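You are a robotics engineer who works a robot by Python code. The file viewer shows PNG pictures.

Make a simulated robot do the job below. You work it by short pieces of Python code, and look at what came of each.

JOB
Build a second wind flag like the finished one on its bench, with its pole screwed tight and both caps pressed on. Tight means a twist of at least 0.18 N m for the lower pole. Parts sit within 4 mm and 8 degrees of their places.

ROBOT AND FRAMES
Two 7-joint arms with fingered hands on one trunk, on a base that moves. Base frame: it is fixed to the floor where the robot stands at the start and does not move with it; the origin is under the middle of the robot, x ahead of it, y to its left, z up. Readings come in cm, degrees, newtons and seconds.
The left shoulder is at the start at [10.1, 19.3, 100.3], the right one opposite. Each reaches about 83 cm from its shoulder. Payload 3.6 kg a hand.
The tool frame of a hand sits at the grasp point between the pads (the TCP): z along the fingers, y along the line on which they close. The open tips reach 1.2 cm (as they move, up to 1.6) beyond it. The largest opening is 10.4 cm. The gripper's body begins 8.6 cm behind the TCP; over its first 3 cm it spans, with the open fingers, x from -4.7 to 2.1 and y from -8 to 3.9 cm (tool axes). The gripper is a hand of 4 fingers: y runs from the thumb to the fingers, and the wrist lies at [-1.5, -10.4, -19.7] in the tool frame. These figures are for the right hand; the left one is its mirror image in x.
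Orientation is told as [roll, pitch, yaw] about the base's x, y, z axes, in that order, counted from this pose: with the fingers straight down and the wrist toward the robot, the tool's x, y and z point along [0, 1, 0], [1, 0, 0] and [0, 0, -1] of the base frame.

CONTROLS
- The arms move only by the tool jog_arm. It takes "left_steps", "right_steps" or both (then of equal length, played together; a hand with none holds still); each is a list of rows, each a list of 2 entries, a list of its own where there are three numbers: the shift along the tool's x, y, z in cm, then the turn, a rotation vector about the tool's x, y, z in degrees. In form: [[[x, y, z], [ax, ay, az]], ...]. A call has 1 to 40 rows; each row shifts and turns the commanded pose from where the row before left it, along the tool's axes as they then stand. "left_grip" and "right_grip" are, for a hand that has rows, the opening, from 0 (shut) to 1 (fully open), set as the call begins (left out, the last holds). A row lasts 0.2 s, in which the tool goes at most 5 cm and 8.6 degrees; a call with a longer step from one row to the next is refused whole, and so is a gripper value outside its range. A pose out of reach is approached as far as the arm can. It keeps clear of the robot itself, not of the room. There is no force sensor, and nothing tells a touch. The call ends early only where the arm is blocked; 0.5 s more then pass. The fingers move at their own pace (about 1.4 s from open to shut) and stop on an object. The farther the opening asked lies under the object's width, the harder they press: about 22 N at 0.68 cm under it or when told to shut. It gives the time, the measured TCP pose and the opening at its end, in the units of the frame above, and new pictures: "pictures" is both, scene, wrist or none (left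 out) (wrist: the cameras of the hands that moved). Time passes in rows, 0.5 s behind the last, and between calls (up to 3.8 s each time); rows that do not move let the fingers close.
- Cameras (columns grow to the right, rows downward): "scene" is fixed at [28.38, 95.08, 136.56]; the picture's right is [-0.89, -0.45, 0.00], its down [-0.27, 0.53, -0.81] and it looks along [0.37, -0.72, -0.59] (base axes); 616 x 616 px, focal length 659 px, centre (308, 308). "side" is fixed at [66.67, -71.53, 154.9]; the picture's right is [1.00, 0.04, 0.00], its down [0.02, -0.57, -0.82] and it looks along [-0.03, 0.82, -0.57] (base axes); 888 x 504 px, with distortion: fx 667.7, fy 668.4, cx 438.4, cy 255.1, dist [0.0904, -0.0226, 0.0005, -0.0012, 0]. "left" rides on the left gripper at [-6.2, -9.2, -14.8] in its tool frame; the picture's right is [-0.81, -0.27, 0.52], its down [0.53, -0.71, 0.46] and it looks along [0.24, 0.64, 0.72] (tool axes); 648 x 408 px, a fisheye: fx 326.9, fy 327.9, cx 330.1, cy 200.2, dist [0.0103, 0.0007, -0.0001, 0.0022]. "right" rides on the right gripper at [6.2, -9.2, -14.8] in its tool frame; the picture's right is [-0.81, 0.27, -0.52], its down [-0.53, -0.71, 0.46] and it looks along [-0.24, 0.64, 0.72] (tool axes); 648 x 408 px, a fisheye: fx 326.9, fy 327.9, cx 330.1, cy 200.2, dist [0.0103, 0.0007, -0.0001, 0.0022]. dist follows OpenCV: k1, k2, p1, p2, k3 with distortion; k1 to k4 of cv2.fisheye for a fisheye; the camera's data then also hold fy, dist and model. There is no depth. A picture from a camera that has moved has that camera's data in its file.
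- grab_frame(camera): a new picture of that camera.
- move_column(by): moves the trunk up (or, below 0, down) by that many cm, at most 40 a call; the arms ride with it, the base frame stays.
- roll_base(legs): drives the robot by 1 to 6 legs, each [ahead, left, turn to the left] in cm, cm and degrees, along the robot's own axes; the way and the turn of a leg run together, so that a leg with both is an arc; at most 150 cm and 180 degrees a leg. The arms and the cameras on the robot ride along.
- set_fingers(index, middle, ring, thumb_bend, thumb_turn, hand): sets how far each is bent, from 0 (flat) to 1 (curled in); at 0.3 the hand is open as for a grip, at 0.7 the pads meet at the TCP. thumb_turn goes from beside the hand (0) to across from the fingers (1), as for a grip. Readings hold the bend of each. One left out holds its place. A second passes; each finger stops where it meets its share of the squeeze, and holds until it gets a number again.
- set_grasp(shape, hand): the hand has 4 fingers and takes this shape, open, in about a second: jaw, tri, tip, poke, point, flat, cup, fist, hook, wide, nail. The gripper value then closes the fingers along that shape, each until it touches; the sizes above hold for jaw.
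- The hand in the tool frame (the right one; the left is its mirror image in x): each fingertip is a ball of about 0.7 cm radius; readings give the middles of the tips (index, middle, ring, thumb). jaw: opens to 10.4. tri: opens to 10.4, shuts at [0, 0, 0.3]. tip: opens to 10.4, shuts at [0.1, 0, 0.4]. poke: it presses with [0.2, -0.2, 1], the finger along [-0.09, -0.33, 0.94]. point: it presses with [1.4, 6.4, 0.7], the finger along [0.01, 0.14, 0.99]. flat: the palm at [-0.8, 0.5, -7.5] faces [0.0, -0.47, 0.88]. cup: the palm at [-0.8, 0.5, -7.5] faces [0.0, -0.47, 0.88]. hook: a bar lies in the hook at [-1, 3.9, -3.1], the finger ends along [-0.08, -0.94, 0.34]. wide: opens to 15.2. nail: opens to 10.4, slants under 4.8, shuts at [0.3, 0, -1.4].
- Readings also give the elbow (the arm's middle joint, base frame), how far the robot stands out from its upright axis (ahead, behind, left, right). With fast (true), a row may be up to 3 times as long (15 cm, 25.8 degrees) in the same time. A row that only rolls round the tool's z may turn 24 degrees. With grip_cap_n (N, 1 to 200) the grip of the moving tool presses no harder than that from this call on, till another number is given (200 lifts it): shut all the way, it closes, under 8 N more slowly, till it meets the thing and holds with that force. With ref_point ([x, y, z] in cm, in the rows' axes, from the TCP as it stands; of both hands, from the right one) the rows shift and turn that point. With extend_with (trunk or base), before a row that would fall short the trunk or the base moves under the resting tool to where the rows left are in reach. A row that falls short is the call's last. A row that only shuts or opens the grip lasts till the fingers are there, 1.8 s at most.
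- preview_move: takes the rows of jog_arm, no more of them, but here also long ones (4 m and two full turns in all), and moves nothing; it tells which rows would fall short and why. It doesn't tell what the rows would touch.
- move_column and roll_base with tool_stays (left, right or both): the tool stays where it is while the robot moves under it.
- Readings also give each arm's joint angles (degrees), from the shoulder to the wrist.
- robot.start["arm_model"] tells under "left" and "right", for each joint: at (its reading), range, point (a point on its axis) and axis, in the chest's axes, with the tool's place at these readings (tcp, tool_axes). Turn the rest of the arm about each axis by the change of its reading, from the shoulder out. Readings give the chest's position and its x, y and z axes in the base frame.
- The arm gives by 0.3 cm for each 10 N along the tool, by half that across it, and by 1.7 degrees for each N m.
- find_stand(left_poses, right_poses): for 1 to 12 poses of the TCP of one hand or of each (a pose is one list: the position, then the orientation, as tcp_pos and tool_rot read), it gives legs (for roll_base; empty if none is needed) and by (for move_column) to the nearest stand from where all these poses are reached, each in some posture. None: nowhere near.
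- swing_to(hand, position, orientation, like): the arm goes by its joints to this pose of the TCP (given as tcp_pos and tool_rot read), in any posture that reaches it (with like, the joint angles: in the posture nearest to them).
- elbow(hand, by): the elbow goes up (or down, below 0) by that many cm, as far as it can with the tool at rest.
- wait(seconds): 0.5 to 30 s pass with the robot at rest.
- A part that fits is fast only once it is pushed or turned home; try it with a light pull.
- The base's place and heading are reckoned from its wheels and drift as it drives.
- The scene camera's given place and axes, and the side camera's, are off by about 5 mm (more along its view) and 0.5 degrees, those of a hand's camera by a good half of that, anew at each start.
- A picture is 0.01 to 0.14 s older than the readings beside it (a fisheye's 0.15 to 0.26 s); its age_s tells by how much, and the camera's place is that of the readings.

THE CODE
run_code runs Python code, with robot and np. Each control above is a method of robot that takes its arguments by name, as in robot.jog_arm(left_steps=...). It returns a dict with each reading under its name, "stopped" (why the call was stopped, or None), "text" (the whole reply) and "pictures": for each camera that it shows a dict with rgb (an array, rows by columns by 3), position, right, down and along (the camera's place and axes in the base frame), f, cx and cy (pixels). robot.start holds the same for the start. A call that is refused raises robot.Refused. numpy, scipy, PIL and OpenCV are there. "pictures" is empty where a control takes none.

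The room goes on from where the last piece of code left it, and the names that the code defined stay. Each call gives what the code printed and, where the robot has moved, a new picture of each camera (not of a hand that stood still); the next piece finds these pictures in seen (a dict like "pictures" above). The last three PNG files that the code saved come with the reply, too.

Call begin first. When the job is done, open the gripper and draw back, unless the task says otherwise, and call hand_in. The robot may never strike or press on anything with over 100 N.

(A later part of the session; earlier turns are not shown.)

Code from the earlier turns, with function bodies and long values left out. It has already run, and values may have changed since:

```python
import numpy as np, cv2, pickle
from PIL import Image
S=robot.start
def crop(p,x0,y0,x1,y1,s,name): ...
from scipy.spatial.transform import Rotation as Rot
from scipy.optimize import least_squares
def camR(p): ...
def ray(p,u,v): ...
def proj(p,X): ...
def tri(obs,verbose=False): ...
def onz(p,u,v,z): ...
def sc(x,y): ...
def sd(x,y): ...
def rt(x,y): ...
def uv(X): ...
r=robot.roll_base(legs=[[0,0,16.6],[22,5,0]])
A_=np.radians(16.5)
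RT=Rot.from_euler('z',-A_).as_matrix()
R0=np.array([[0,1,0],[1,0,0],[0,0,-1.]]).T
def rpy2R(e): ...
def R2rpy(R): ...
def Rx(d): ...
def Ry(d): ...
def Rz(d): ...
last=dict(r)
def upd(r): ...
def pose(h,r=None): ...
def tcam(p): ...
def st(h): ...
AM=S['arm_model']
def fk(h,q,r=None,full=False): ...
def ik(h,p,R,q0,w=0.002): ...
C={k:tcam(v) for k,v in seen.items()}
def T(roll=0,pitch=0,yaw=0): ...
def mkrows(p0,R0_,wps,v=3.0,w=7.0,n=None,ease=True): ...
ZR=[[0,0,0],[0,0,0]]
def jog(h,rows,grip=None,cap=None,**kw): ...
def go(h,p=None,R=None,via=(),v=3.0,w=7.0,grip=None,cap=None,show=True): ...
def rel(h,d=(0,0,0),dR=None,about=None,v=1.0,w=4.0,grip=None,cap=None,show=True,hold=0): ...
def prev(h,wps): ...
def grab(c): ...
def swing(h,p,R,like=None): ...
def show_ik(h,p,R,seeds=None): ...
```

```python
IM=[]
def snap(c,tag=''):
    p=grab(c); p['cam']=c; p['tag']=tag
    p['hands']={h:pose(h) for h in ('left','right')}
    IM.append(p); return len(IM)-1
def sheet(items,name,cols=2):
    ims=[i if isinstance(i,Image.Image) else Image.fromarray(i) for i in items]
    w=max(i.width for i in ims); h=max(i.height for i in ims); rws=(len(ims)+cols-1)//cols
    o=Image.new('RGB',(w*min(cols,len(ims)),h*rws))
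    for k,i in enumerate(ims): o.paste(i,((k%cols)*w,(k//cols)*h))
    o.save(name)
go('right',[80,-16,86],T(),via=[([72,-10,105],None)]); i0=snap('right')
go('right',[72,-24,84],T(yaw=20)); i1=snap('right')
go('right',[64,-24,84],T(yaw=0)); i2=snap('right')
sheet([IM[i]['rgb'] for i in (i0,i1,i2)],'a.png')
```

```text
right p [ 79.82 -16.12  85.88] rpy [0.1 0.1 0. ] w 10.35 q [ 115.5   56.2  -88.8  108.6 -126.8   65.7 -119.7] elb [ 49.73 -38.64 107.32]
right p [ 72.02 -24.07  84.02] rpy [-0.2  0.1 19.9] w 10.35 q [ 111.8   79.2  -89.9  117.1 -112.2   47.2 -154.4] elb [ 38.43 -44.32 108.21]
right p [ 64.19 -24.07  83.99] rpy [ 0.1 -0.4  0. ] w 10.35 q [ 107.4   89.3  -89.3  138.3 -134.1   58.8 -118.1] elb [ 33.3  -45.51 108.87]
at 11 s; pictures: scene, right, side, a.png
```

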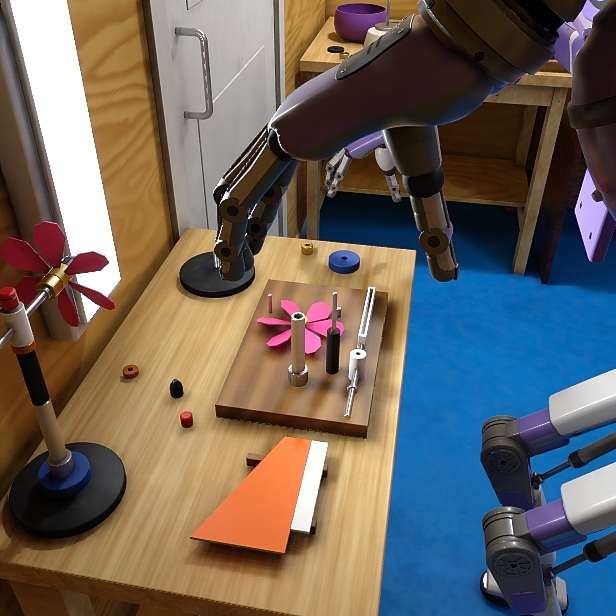

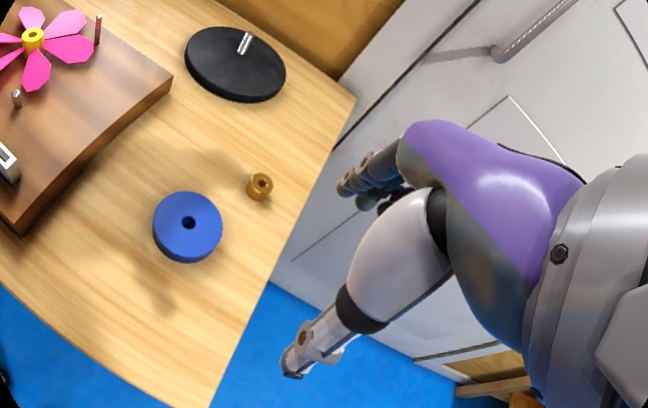

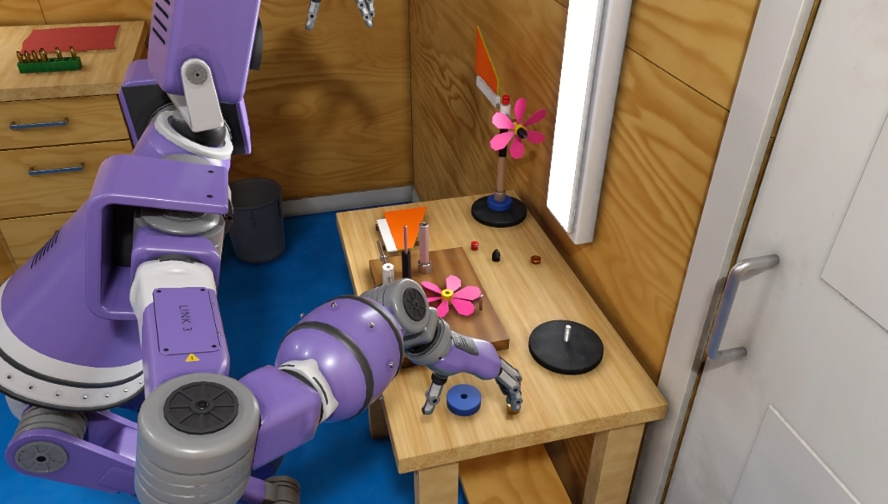

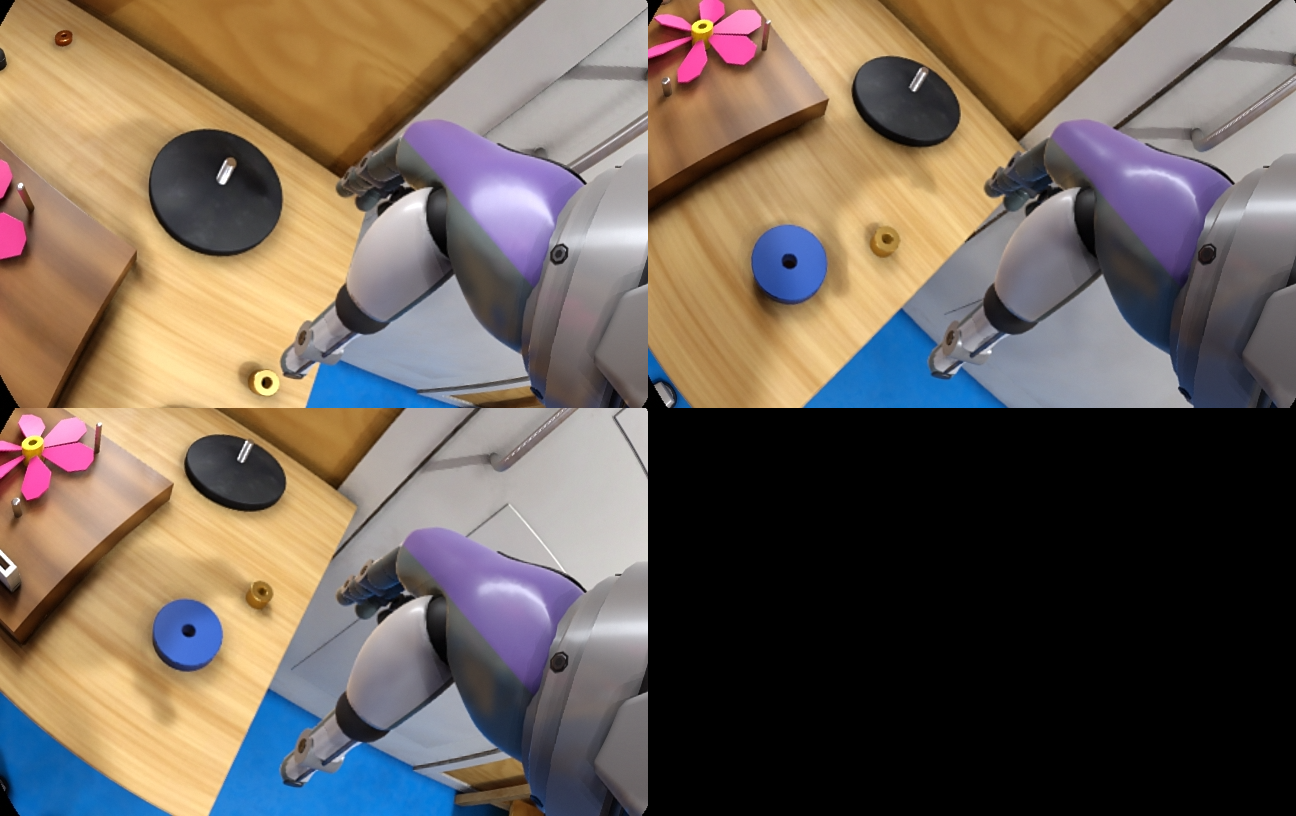

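```python
def vcam(p,X,half=4.0,size=400,up=(0,0,1)):
    o=np.array(p['position']); al=np.array(X,float)-o; d=np.linalg.norm(al); al/=d
    rg=np.cross(al,up); 
    if np.linalg.norm(rg)<0.05: rg=np.cross(al,[1,0,0])
    rg/=np.linalg.norm(rg); dn=np.cross(al,rg); f=size/2/(half/d)
    jj,ii=np.meshgrid(np.arange(size),np.arange(size))
    D=al+((jj-(size-1)/2)/f)[...,None]*rg+((ii-(size-1)/2)/f)[...,None]*dn
    m=proj(p,o+D.reshape(-1,3)).reshape(size,size,2).astype(np.float32)
    im=cv2.remap(p['rgb'],m[...,0],m[...,1],cv2.INTER_CUBIC)
    return dict(position=o,right=rg,down=dn,along=al,f=f,cx=(size-1)/2,cy=(size-1)/2,rgb=im)
go('right',[66,-12,97],T(),via=[([64,-24,92],None)]); i3=snap('right')
go('right',[62,6,95],T(yaw=0)); i4=snap('right')
go('right',[72,8,95],T(yaw=-30)); i5=snap('right')
go('right',[76,16,95],T(yaw=0)); i6=snap('right')
sheet([IM[i]['rgb'] for i in (i3,i4,i5,i6)],'a.png')
sheet([vcam(IM[i],[66,13,81],12,600)['rgb'] for i in (i3,i4,i5,i6)],'b.png')
```

```text
right p [ 65.9  -11.76  97.12] rpy [-0.1  0.2 -0. ] w 10.35 q [ 124.7   62.1  -77.4  139.2 -114.    90.  -104.7] elb [ 46.92 -40.32 111.96]
right p [62.15  5.86 94.93] rpy [-0.1  0.2 -0. ] w 10.35 q [ 130.5   22.4  -88.7  133.7 -116.   100.9  -71.6] elb [ 59.35 -23.07 115.33]
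right p [71.87  7.92 94.97] rpy [ -0.1   0.3 -29.7] w 10.35 q [ 138.5    9.7  -98.6  103.6 -107.1  100.4  -59. ] elb [ 60.32 -16.7  118.65]
right p [76.09 16.07 95.3 ] rpy [-0.  -0.4 -0.4] w 10.35 q [ 136.5    4.1  -97.9   91.4 -113.6   82.   -89.1] elb [ 60.39 -13.36 117.88]
at 19 s; pictures: scene, right, side, a.png, b.png
```

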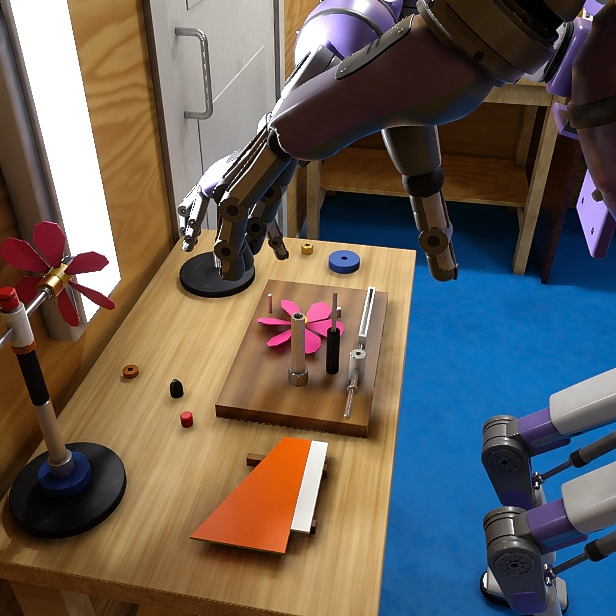

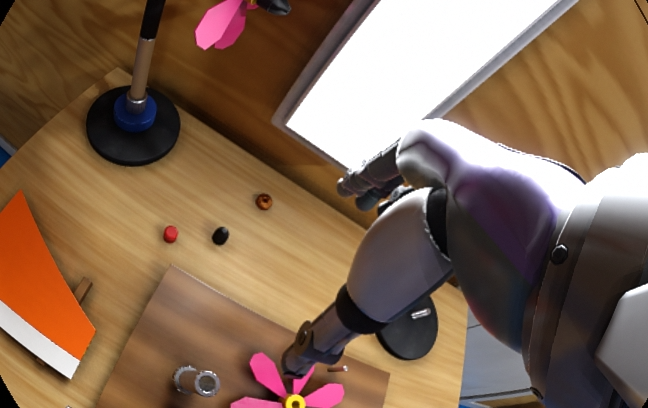

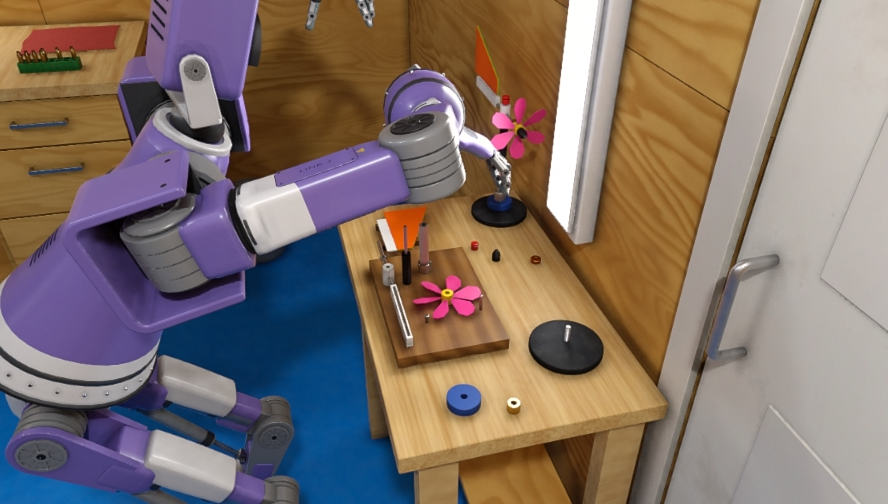

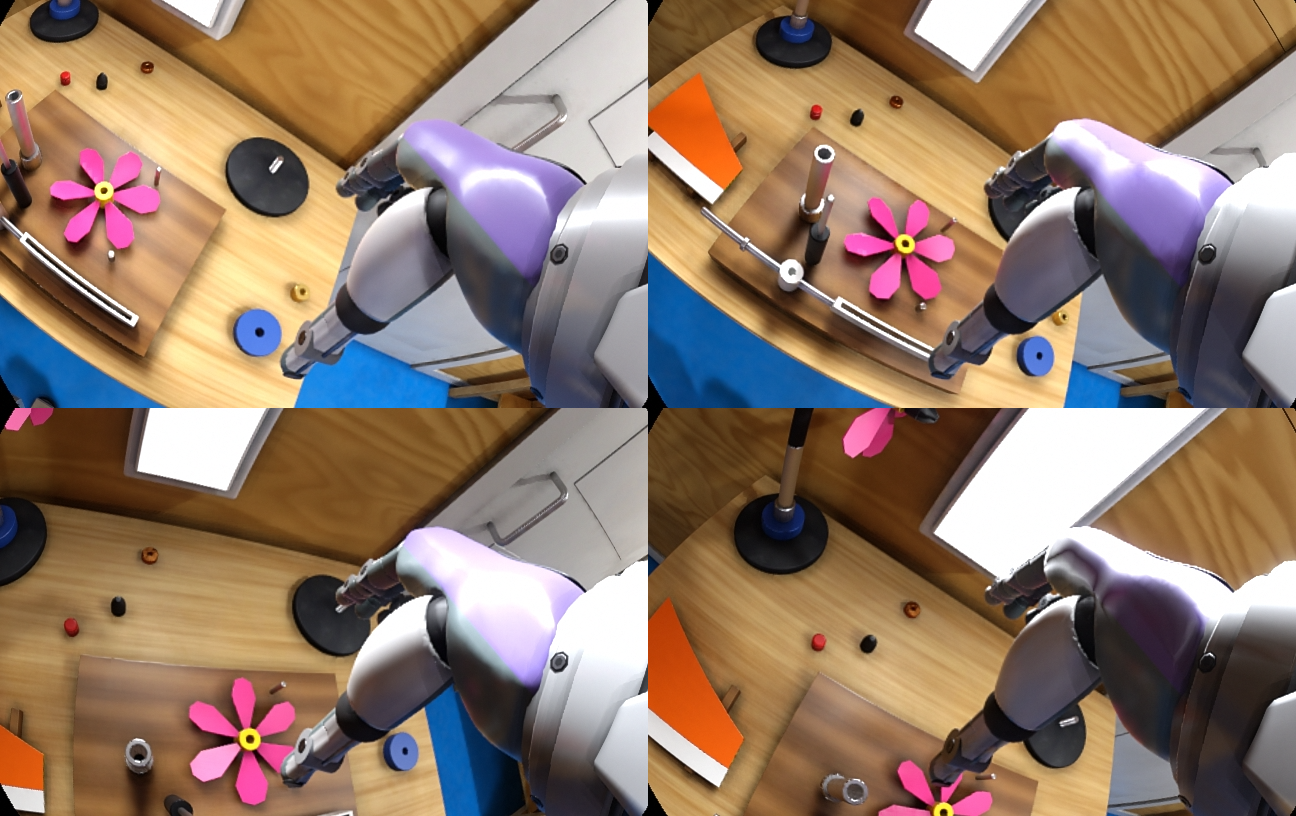

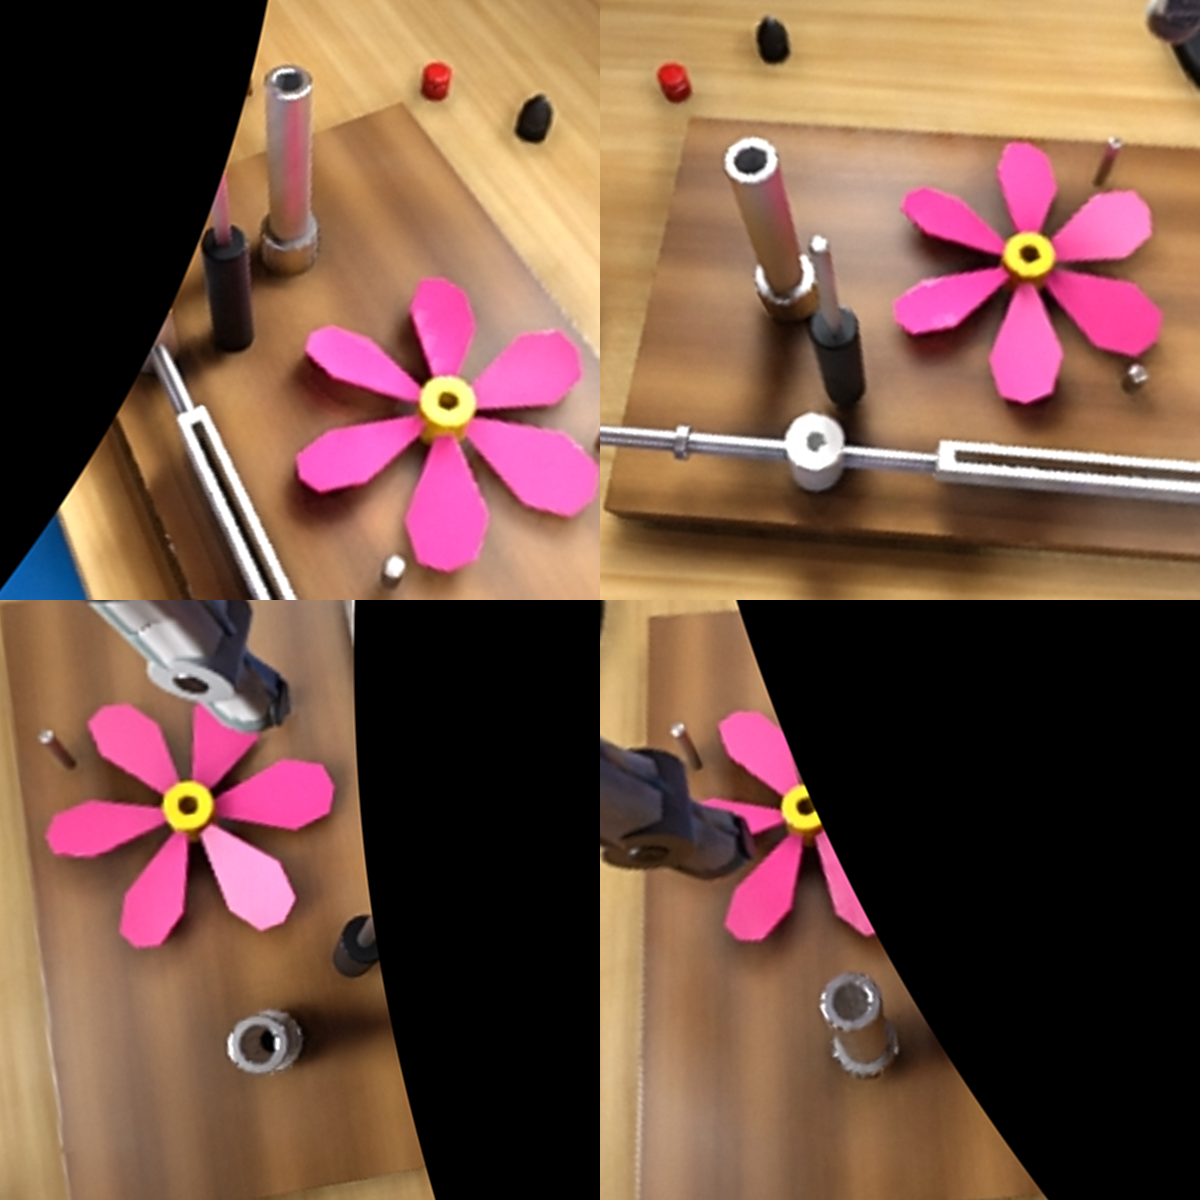

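```python
go('right',[78,22,104],T(pitch=-45)); i7=snap('right')
go('right',[77,32,104],T(pitch=-45,yaw=0)); i8=snap('right')
go('right',[80,24,93],T(pitch=-20),via=[([76,24,102],T(pitch=-30))]); i9=snap('right')
sheet([vcam(IM[i],[90,35,99],9,700)['rgb'] for i in (i7,i8)],'a.png')
sheet([vcam(IM[i9],[90,39.5,82],9,700)['rgb'],vcam(IM[i9],[85,22,75],9,700)['rgb']],'b.png')
sheet([IM[i]['rgb'] for i in (i7,i8,i9)],'c.png')
```

```text
right p [ 78.03  21.96 103.73] rpy [  0.1 -44.8   0.3] w 10.35 q [ 136.1   -7.1 -101.4   98.  -156.9   99.4  -73.7] elb [ 59.83  -7.46 117.01]
right p [ 77.31  29.16 103.85] rpy [ -0.1 -45.1   0.2] w 10.35 q [ 135.2  -20.4  -98.5   81.2 -156.8   97.8  -78.1] elb [ 57.58  -0.71 115.08]
right p [79.98 24.11 93.34] rpy [  0.2 -20.1  -0.3] w 10.35 q [ 127.9  -10.1  -96.5   80.2 -141.5   86.4  -84.4] elb [ 60.45  -5.9  110.94]
at 25 s; pictures: scene, right, side, a.png, b.png, c.png
```

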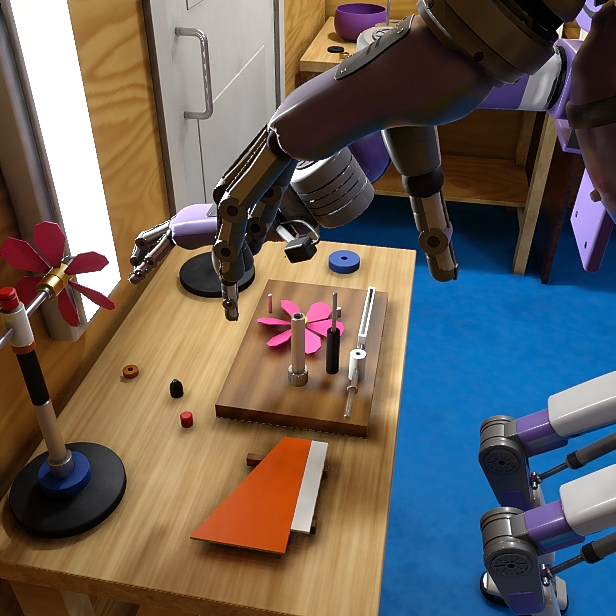

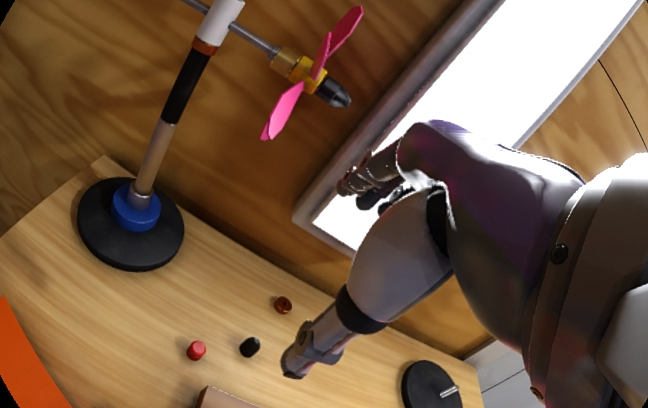

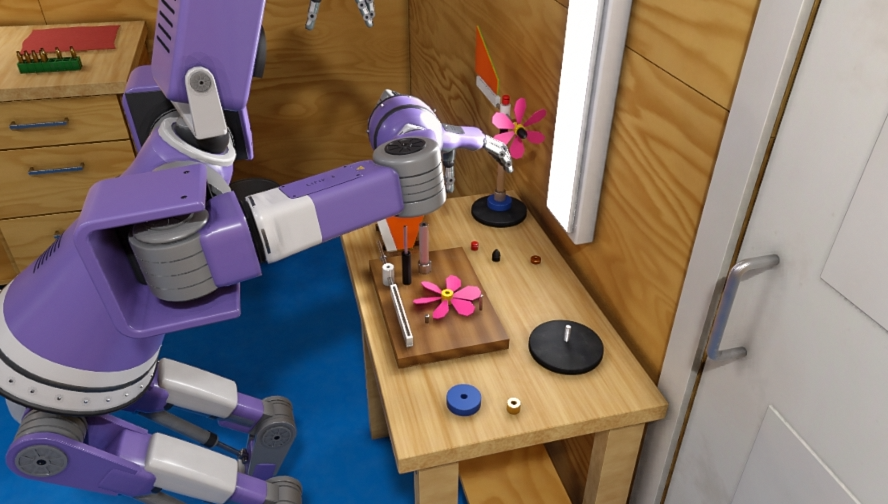

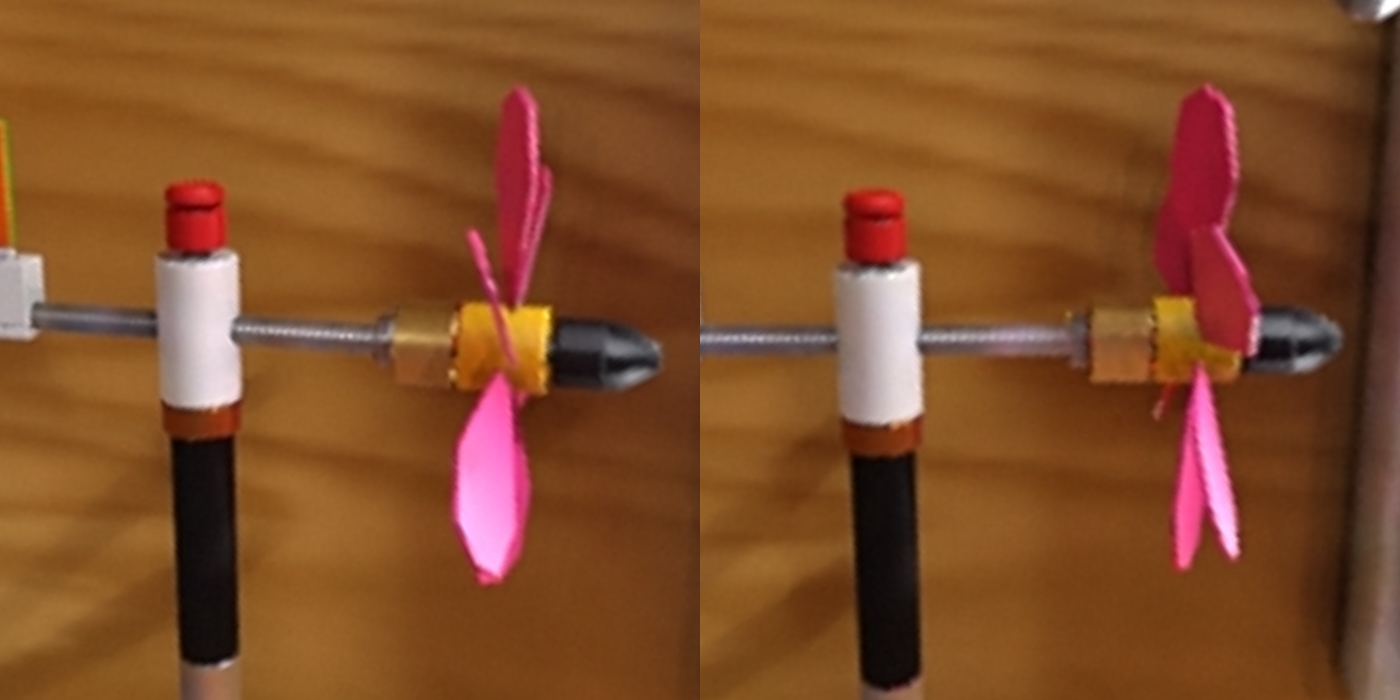

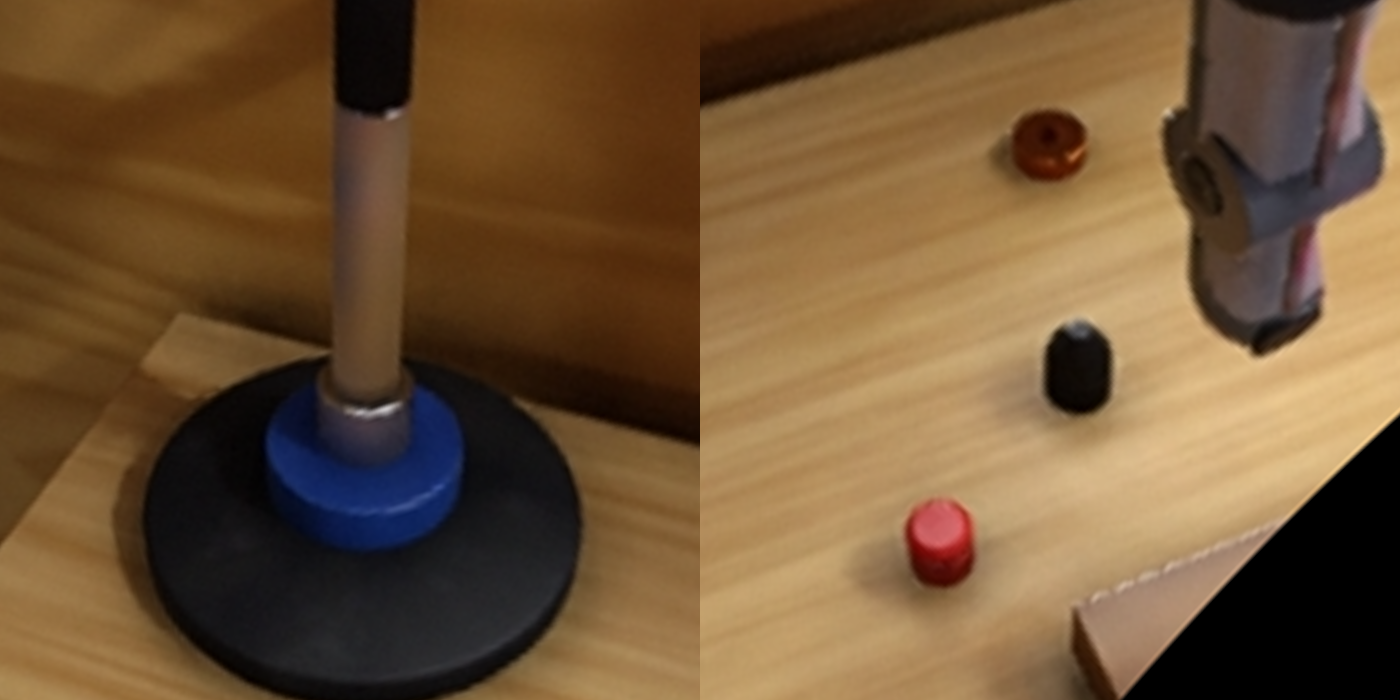

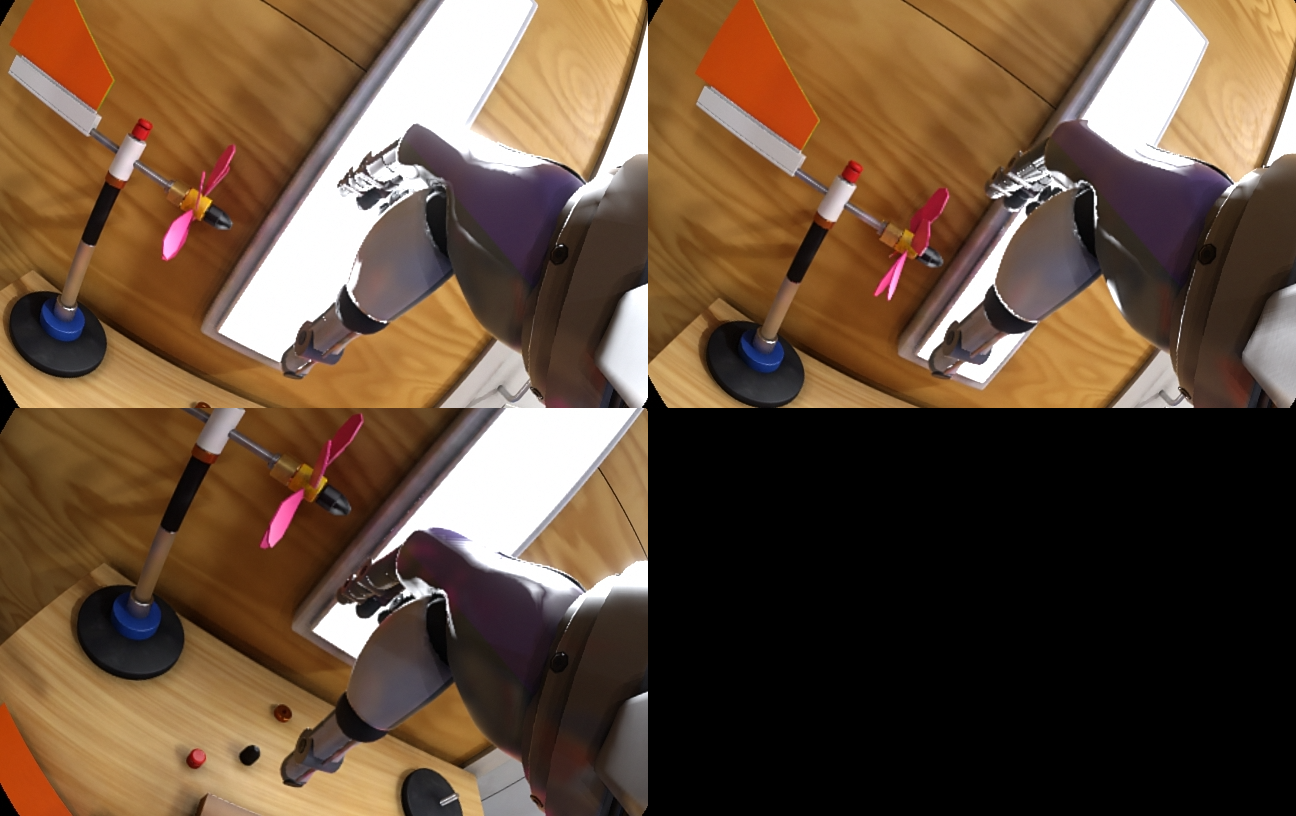

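```python
go('right',[70,2,100],T(),via=[([74,20,98],T(pitch=-10))])
from scipy.ndimage import map_coordinates, gaussian_filter1d
HE={'left':np.zeros(6),'right':np.zeros(6)}   # camera-frame corrections (cm, deg)
def adj(p,e):
    q=dict(p); Rc=camR(p)
    q['position']=np.array(p['position'])+Rc.T@e[:3]
    Rn=(Rc.T@Rot.from_rotvec(np.radians(e[3:6])).as_matrix()).T
    q['right'],q['down'],q['along']=Rn; return q
HE['scene']=np.zeros(6); HE['side']=np.zeros(6)
def cam(i):
    p=IM[i]; return adj(adj(p,HE[p['cam']]),p.get('e',np.zeros(6)))
def basis(a):
    a=np.array(a,float); a/=np.linalg.norm(a); t=np.array([1.,0,0]) if abs(a[0])<0.8 else np.array([0,1.,0])
    e1=t-a*(a@t); e1/=np.linalg.norm(e1); return e1,np.cross(a,e1),a
def circ(c,a,r,n=24,o=None,part='all'):
    e1,e2,a=basis(a); c=np.array(c,float)
    if part=='all': th=np.linspace(0,2*np.pi,n,endpoint=False)
    else:
        d=o-c; t0=np.arctan2(d@e2,d@e1)+(np.pi if part=='far' else 0); th=t0+np.linspace(-1.25,1.25,n//2)
    return c+r*(np.cos(th)[:,None]*e1+np.sin(th)[:,None]*e2), -np.sin(th)[:,None]*e1+np.cos(th)[:,None]*e2
def seg(a,b,n=10):
    a=np.array(a,float); b=np.array(b,float); s=np.linspace(0.08,0.92,n)[:,None]
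    return a+(b-a)*s, np.tile((b-a)/np.linalg.norm(b-a),(n,1))
def sil(c,a,r,s0,s1,o,n=8):
    a=np.array(a,float); a/=np.linalg.norm(a); c=np.array(c,float); d=o-c; d=d-a*(d@a); D=np.linalg.norm(d); d/=D; t=np.cross(a,d)
    k=min(r/D,.99); P_=[];T_=[]
    for sg in (1,-1):
        off=r*(k*d+sg*np.sqrt(1-k*k)*t); x,y=seg(c+a*s0+off,c+a*s1+off,n); P_.append(x); T_.append(y)
    return np.vstack(P_),np.vstack(T_)
def cat(*L): return np.vstack([l[0] for l in L]),np.vstack([l[1] for l in L])
def cyl(c,a,r,s0,s1,o,n=24,ns=4):
    a=np.array(a,float); a/=np.linalg.norm(a); c=np.array(c,float); h=(o-c)@a
    return cat(circ(c+a*s1,a,r,n,o,'all' if h>s1 else 'near'),circ(c+a*s0,a,r,n,o,'all' if h<s0 else 'near'),sil(c,a,r,s0,s1,o,ns))
def edges(p,X,Tn,rng=3.0,thr=6):
    u=np.atleast_2d(proj(p,X)); t=np.atleast_2d(proj(p,X+Tn*0.02))-u; t/=np.linalg.norm(t,axis=1)[:,None]+1e-12
    nn=np.stack([-t[:,1],t[:,0]],1); s=np.arange(-rng-1,rng+1.01,0.125)
    img=p['rgb'].astype(np.float32); prof=0
    for k in (-.7,0,.7):
        q=(u[:,None,:]+nn[:,None,:]*s[None,:,None]+k*t[:,None,:]).astype(np.float32)
        prof=prof+cv2.remap(img,q[...,0],q[...,1],cv2.INTER_CUBIC)/3
    g=np.linalg.norm(gaussian_filter1d(prof,3,axis=1,order=1,mode='nearest'),axis=2)*8
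    sc_=g*np.exp(-0.5*(s/(rng*0.9))**2); pk=np.zeros_like(g,bool); pk[:,1:-1]=(g[:,1:-1]>=g[:,:-2])&(g[:,1:-1]>g[:,2:]); pk[:,np.abs(s)>rng]=False
    j=np.argmax(sc_*pk,1); I=np.arange(len(u)); H,W=img.shape[:2]
    ok=pk[I,j]&(g[I,j]>thr)&(u[:,0]>4)&(u[:,0]<W-5)&(u[:,1]>4)&(u[:,1]<H-5)&((X-p['position'])@p['along']>0)
    if p.get('mask') is not None:
        ok&=p['mask'][np.clip(u[:,1],0,H-1).astype(int),np.clip(u[:,0],0,W-1).astype(int)]==0
    return u+nn*s[j][:,None],nn,ok
mR=np.zeros((408,648),np.uint8); cv2.fillPoly(mR,[np.array([[330,185],[400,122],[440,112],[648,150],[648,408],[525,408],[515,355],[450,285],[350,365],[290,386],[274,362],[335,285],[350,235],[352,212]])],1)
for p in IM: p['mask']=mR
def view(p,X,half,feats=(),size=450,up=(0,0,1),col=(0,255,0)):
    v=vcam(p,X,half,size,up); im=v['rgb'].copy()
    for f in feats:
        pts=f(np.array(p['position']))[0] if callable(f) else np.atleast_2d(f)
        for x,y in np.atleast_2d(proj(v,pts)):
            if abs(x)<5000 and abs(y)<5000: cv2.circle(im,(int(round(x*4)),int(round(y*4))),5,col,-1,cv2.LINE_AA,2)
    v['ov']=im; return v
ZU=np.array([0,0,1.])
names=['zt','bx','by','bR','bh','rx','ry','lx','ly','lR','lh','lr','sx','sy','sR','sh','px','py','pz','pR','qx','qy','qz','qR','c1x','c1y','c2x','c2y','c3x','c3y','c4x','c4y','cz']
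x0=dict(zt=74,bx=87.0,by=-7.7,bR=6.3,bh=1.2,rx=90.4,ry=39.3,lx=66.2,ly=-15.4,lR=2.6,lh=1.6,lr=.48,sx=73.5,sy=-18.7,sR=.9,sh=1.5,px=69.5,py=7.2,pz=79,pR=1.0,qx=67.7,qy=18.1,qz=87.4,qR=.8,
 c1x=77.4,c1y=-5.1,c2x=57.7,c2y=-5.1,c3x=57.7,c3y=24.7,c4x=77.4,c4y=24.7,cz=76.3)
def scene_feats(x,o):
    cs=[[x['c%dx'%k],x['c%dy'%k],x['cz']] for k in (1,2,3,4)]
    return cat(cyl([x['bx'],x['by'],x['zt']],ZU,x['bR'],0,x['bh'],o,48,1),cyl([x['rx'],x['ry'],x['zt']],ZU,x['bR'],0,x['bh'],o,48,1),
      cyl([x['lx'],x['ly'],x['zt']],ZU,x['lR'],0,x['lh'],o,32,2),circ([x['lx'],x['ly'],x['zt']+x['lh']],ZU,x['lr'],10),
      cyl([x['sx'],x['sy'],x['zt']],ZU,x['sR'],0,x['sh'],o,14,2),circ([x['px'],x['py'],x['pz']],ZU,x['pR'],14),circ([x['qx'],x['qy'],x['qz']],ZU,x['qR'],14),
      *[seg(cs[k],cs[(k+1)%4],14) for k in range(4)])
def ovl(i,f,s=2):
    p=cam(i); im=cv2.resize(p['rgb'],None,fx=s,fy=s,interpolation=cv2.INTER_CUBIC)
    for x,y in proj(p,f(p['position'])[0]):
        if abs(x)<5000 and abs(y)<5000: cv2.circle(im,(int(((x+.5)*s-.5)*4),int(((y+.5)*s-.5)*4)),5,(0,255,0),-1,cv2.LINE_AA,2)
    return im
sheet([ovl(i,lambda o:scene_feats(x0,o))[:, :760] for i in (0,2,3,4)],'a.png')
```

```text
right p [69.83  2.02 99.93] rpy [-0.1  0.1  0.2] w 10.35 q [ 132.8   31.   -78.6  121.5 -111.7   99.   -93.9] elb [ 58.03 -27.8  114.41]
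at 28 s; pictures: scene, right, side, a.png
```

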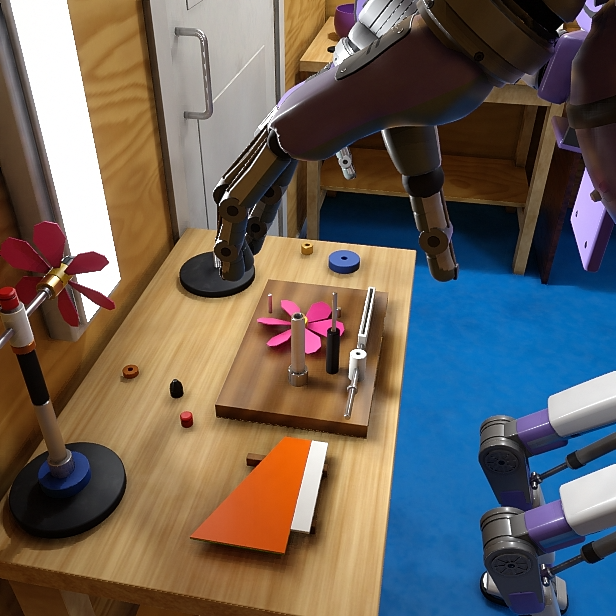

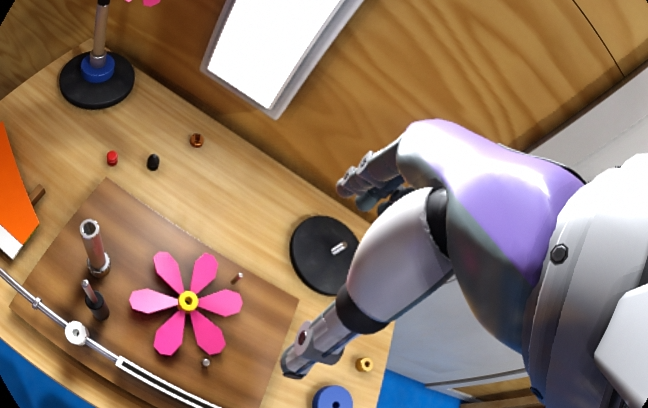

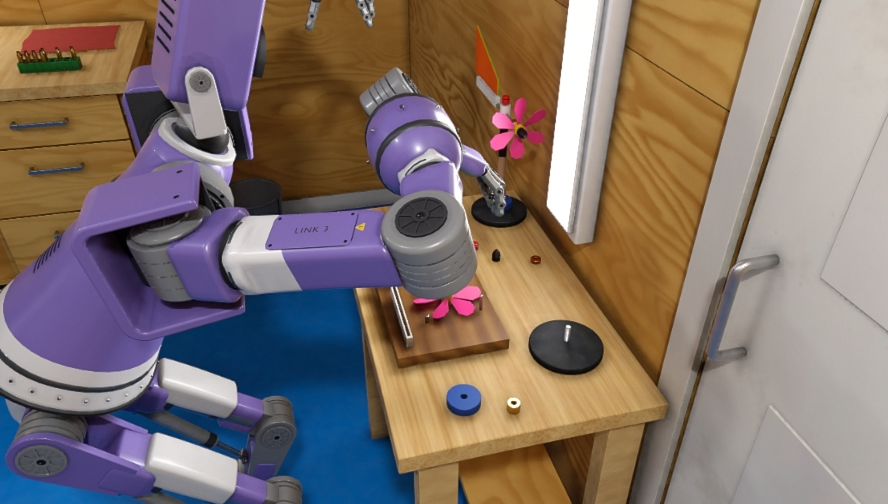

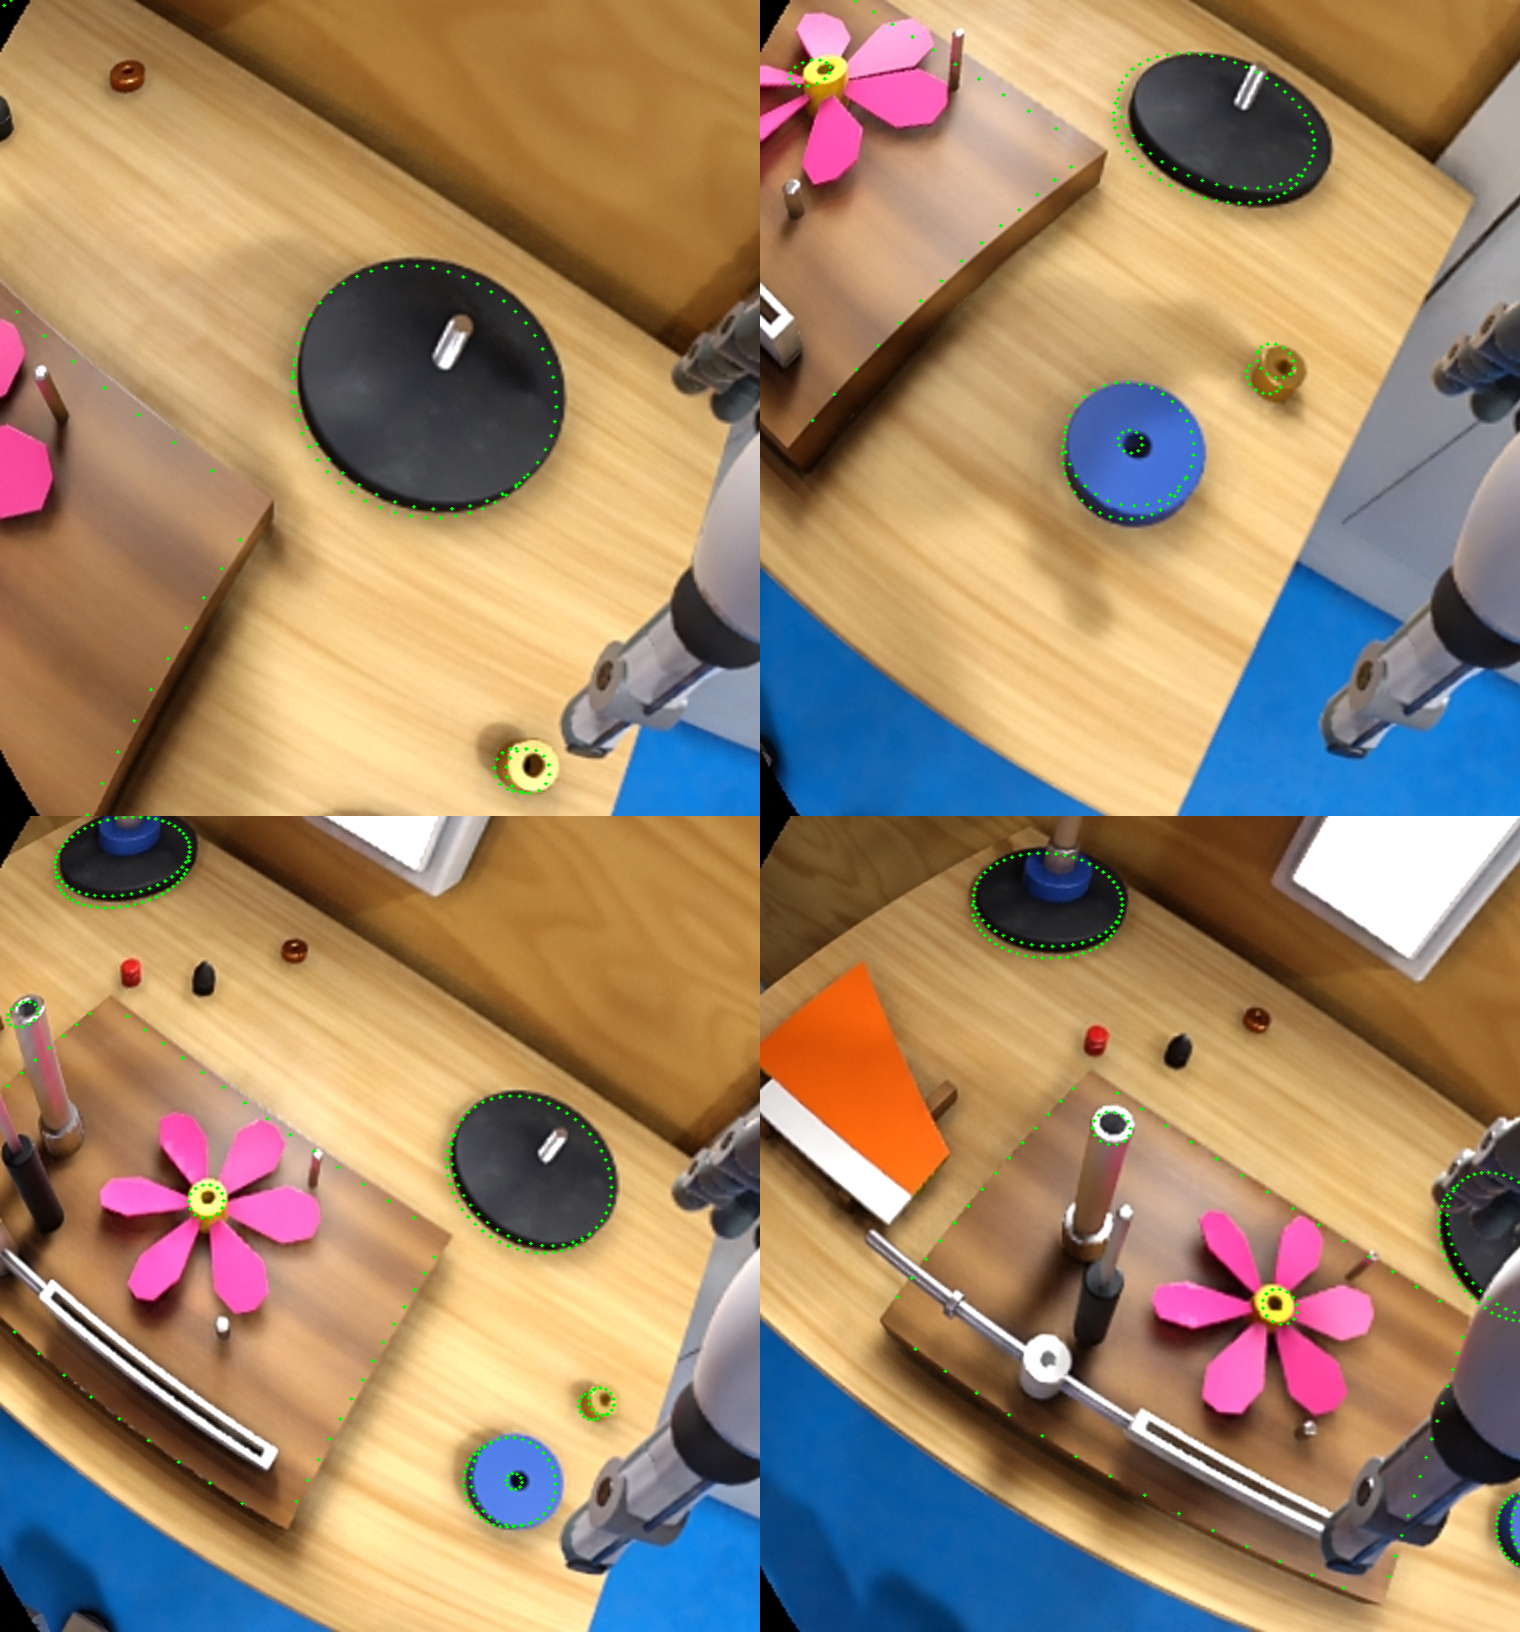

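```python
mL=np.zeros((408,648),np.uint8); cv2.fillPoly(mL,[np.array([[330,185],[260,122],[220,112],[0,150],[0,408],[135,408],[145,355],[210,285],[310,365],[370,392],[386,362],[325,285],[310,235],[308,212]])],1)
def snapm(c):
    i=snap(c); IM[i]['mask']={'right':mR,'left':mL}.get(c); return i
n0=len(IM); snapm('right')
go('right',[76,-6,95],T(yaw=-60)); snapm('right')
go('right',[78,-16,88],T(roll=-15,pitch=15,yaw=-20)); snapm('right')
go('right',[72,-22,90],T(roll=20,pitch=-15,yaw=20)); snapm('right')
go('right',[64,-28,98],T()); snapm('right')
go('left',[64,42,92],T(),via=[([60,46,105],None)]); snapm('left')
go('left',[66,26,97],T(yaw=30)); snapm('left')
go('left',[74,8,96],T(yaw=-20)); snapm('left')
go('left',[78,2,90],T(yaw=-45,pitch=-15),via=[([77,2,96],None)]); snapm('left')
print(n0,len(IM))
sheet([IM[i]['rgb'] for i in range(n0+1,len(IM))],'a.png')
```

```text
right p [75.88 -5.96 94.99] rpy [  0.1   0.2 -60.3] w 10.35 q [ 144.    22.9 -107.7  100.1  -99.   103.4  -47.7] elb [ 58.15 -23.75 119.64]
right p [ 78.07 -16.01  87.99] rpy [-15.5  14.8 -19.9] w 10.35 q [ 138.2   38.5 -112.5   95.7 -104.6   83.1 -108.8] elb [ 55.7  -31.54 115.67]
right p [ 72.28 -21.65  90.13] rpy [ 19.2 -13.5  18.2] w 10.35 q [ 131.2   86.5 -107.2  115.9  -80.3   29.  -172.7] elb [ 34.71 -45.44 109.4 ]
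right p [ 63.9  -28.26  97.62] rpy [0.2 0.  0.1] w 10.35 q [ 141.6   94.3  -90.2  133.5 -101.7   75.8 -139.4] elb [ 30.34 -45.59 109.75]
left p [64.01 42.02 91.9 ] rpy [-0.   0.2 -0.1] w 10.39 q [ 20.5  66.1  32.3 130.4  65.8 -85.8  25.3] elb [30.28 53.18 98.15]
left p [66.08 25.97 96.9 ] rpy [-0.2 -0.1 30. ] w 10.39 q [  4.2 135.4  37.2 137.5  78.6 -71.4 112.4] elb [ 43.55  45.13 128.86]
left p [74.09  8.16 96.2 ] rpy [  0.5   0.1 -19.8] w 10.39 q [-28.6 145.8  69.3 115.5  74.4 -59.2  68.4] elb [ 54.63  39.51 121.37]
left p [78.05  1.73 89.9 ] rpy [ -0.3 -15.3 -45.2] w 10.39 q [-44.4 146.3  69.1 108.9  52.8 -32.1  55.7] elb [ 57.47  39.37 113.86]
10 19
at 46 s; pictures: scene, right, left, side, a.png
```

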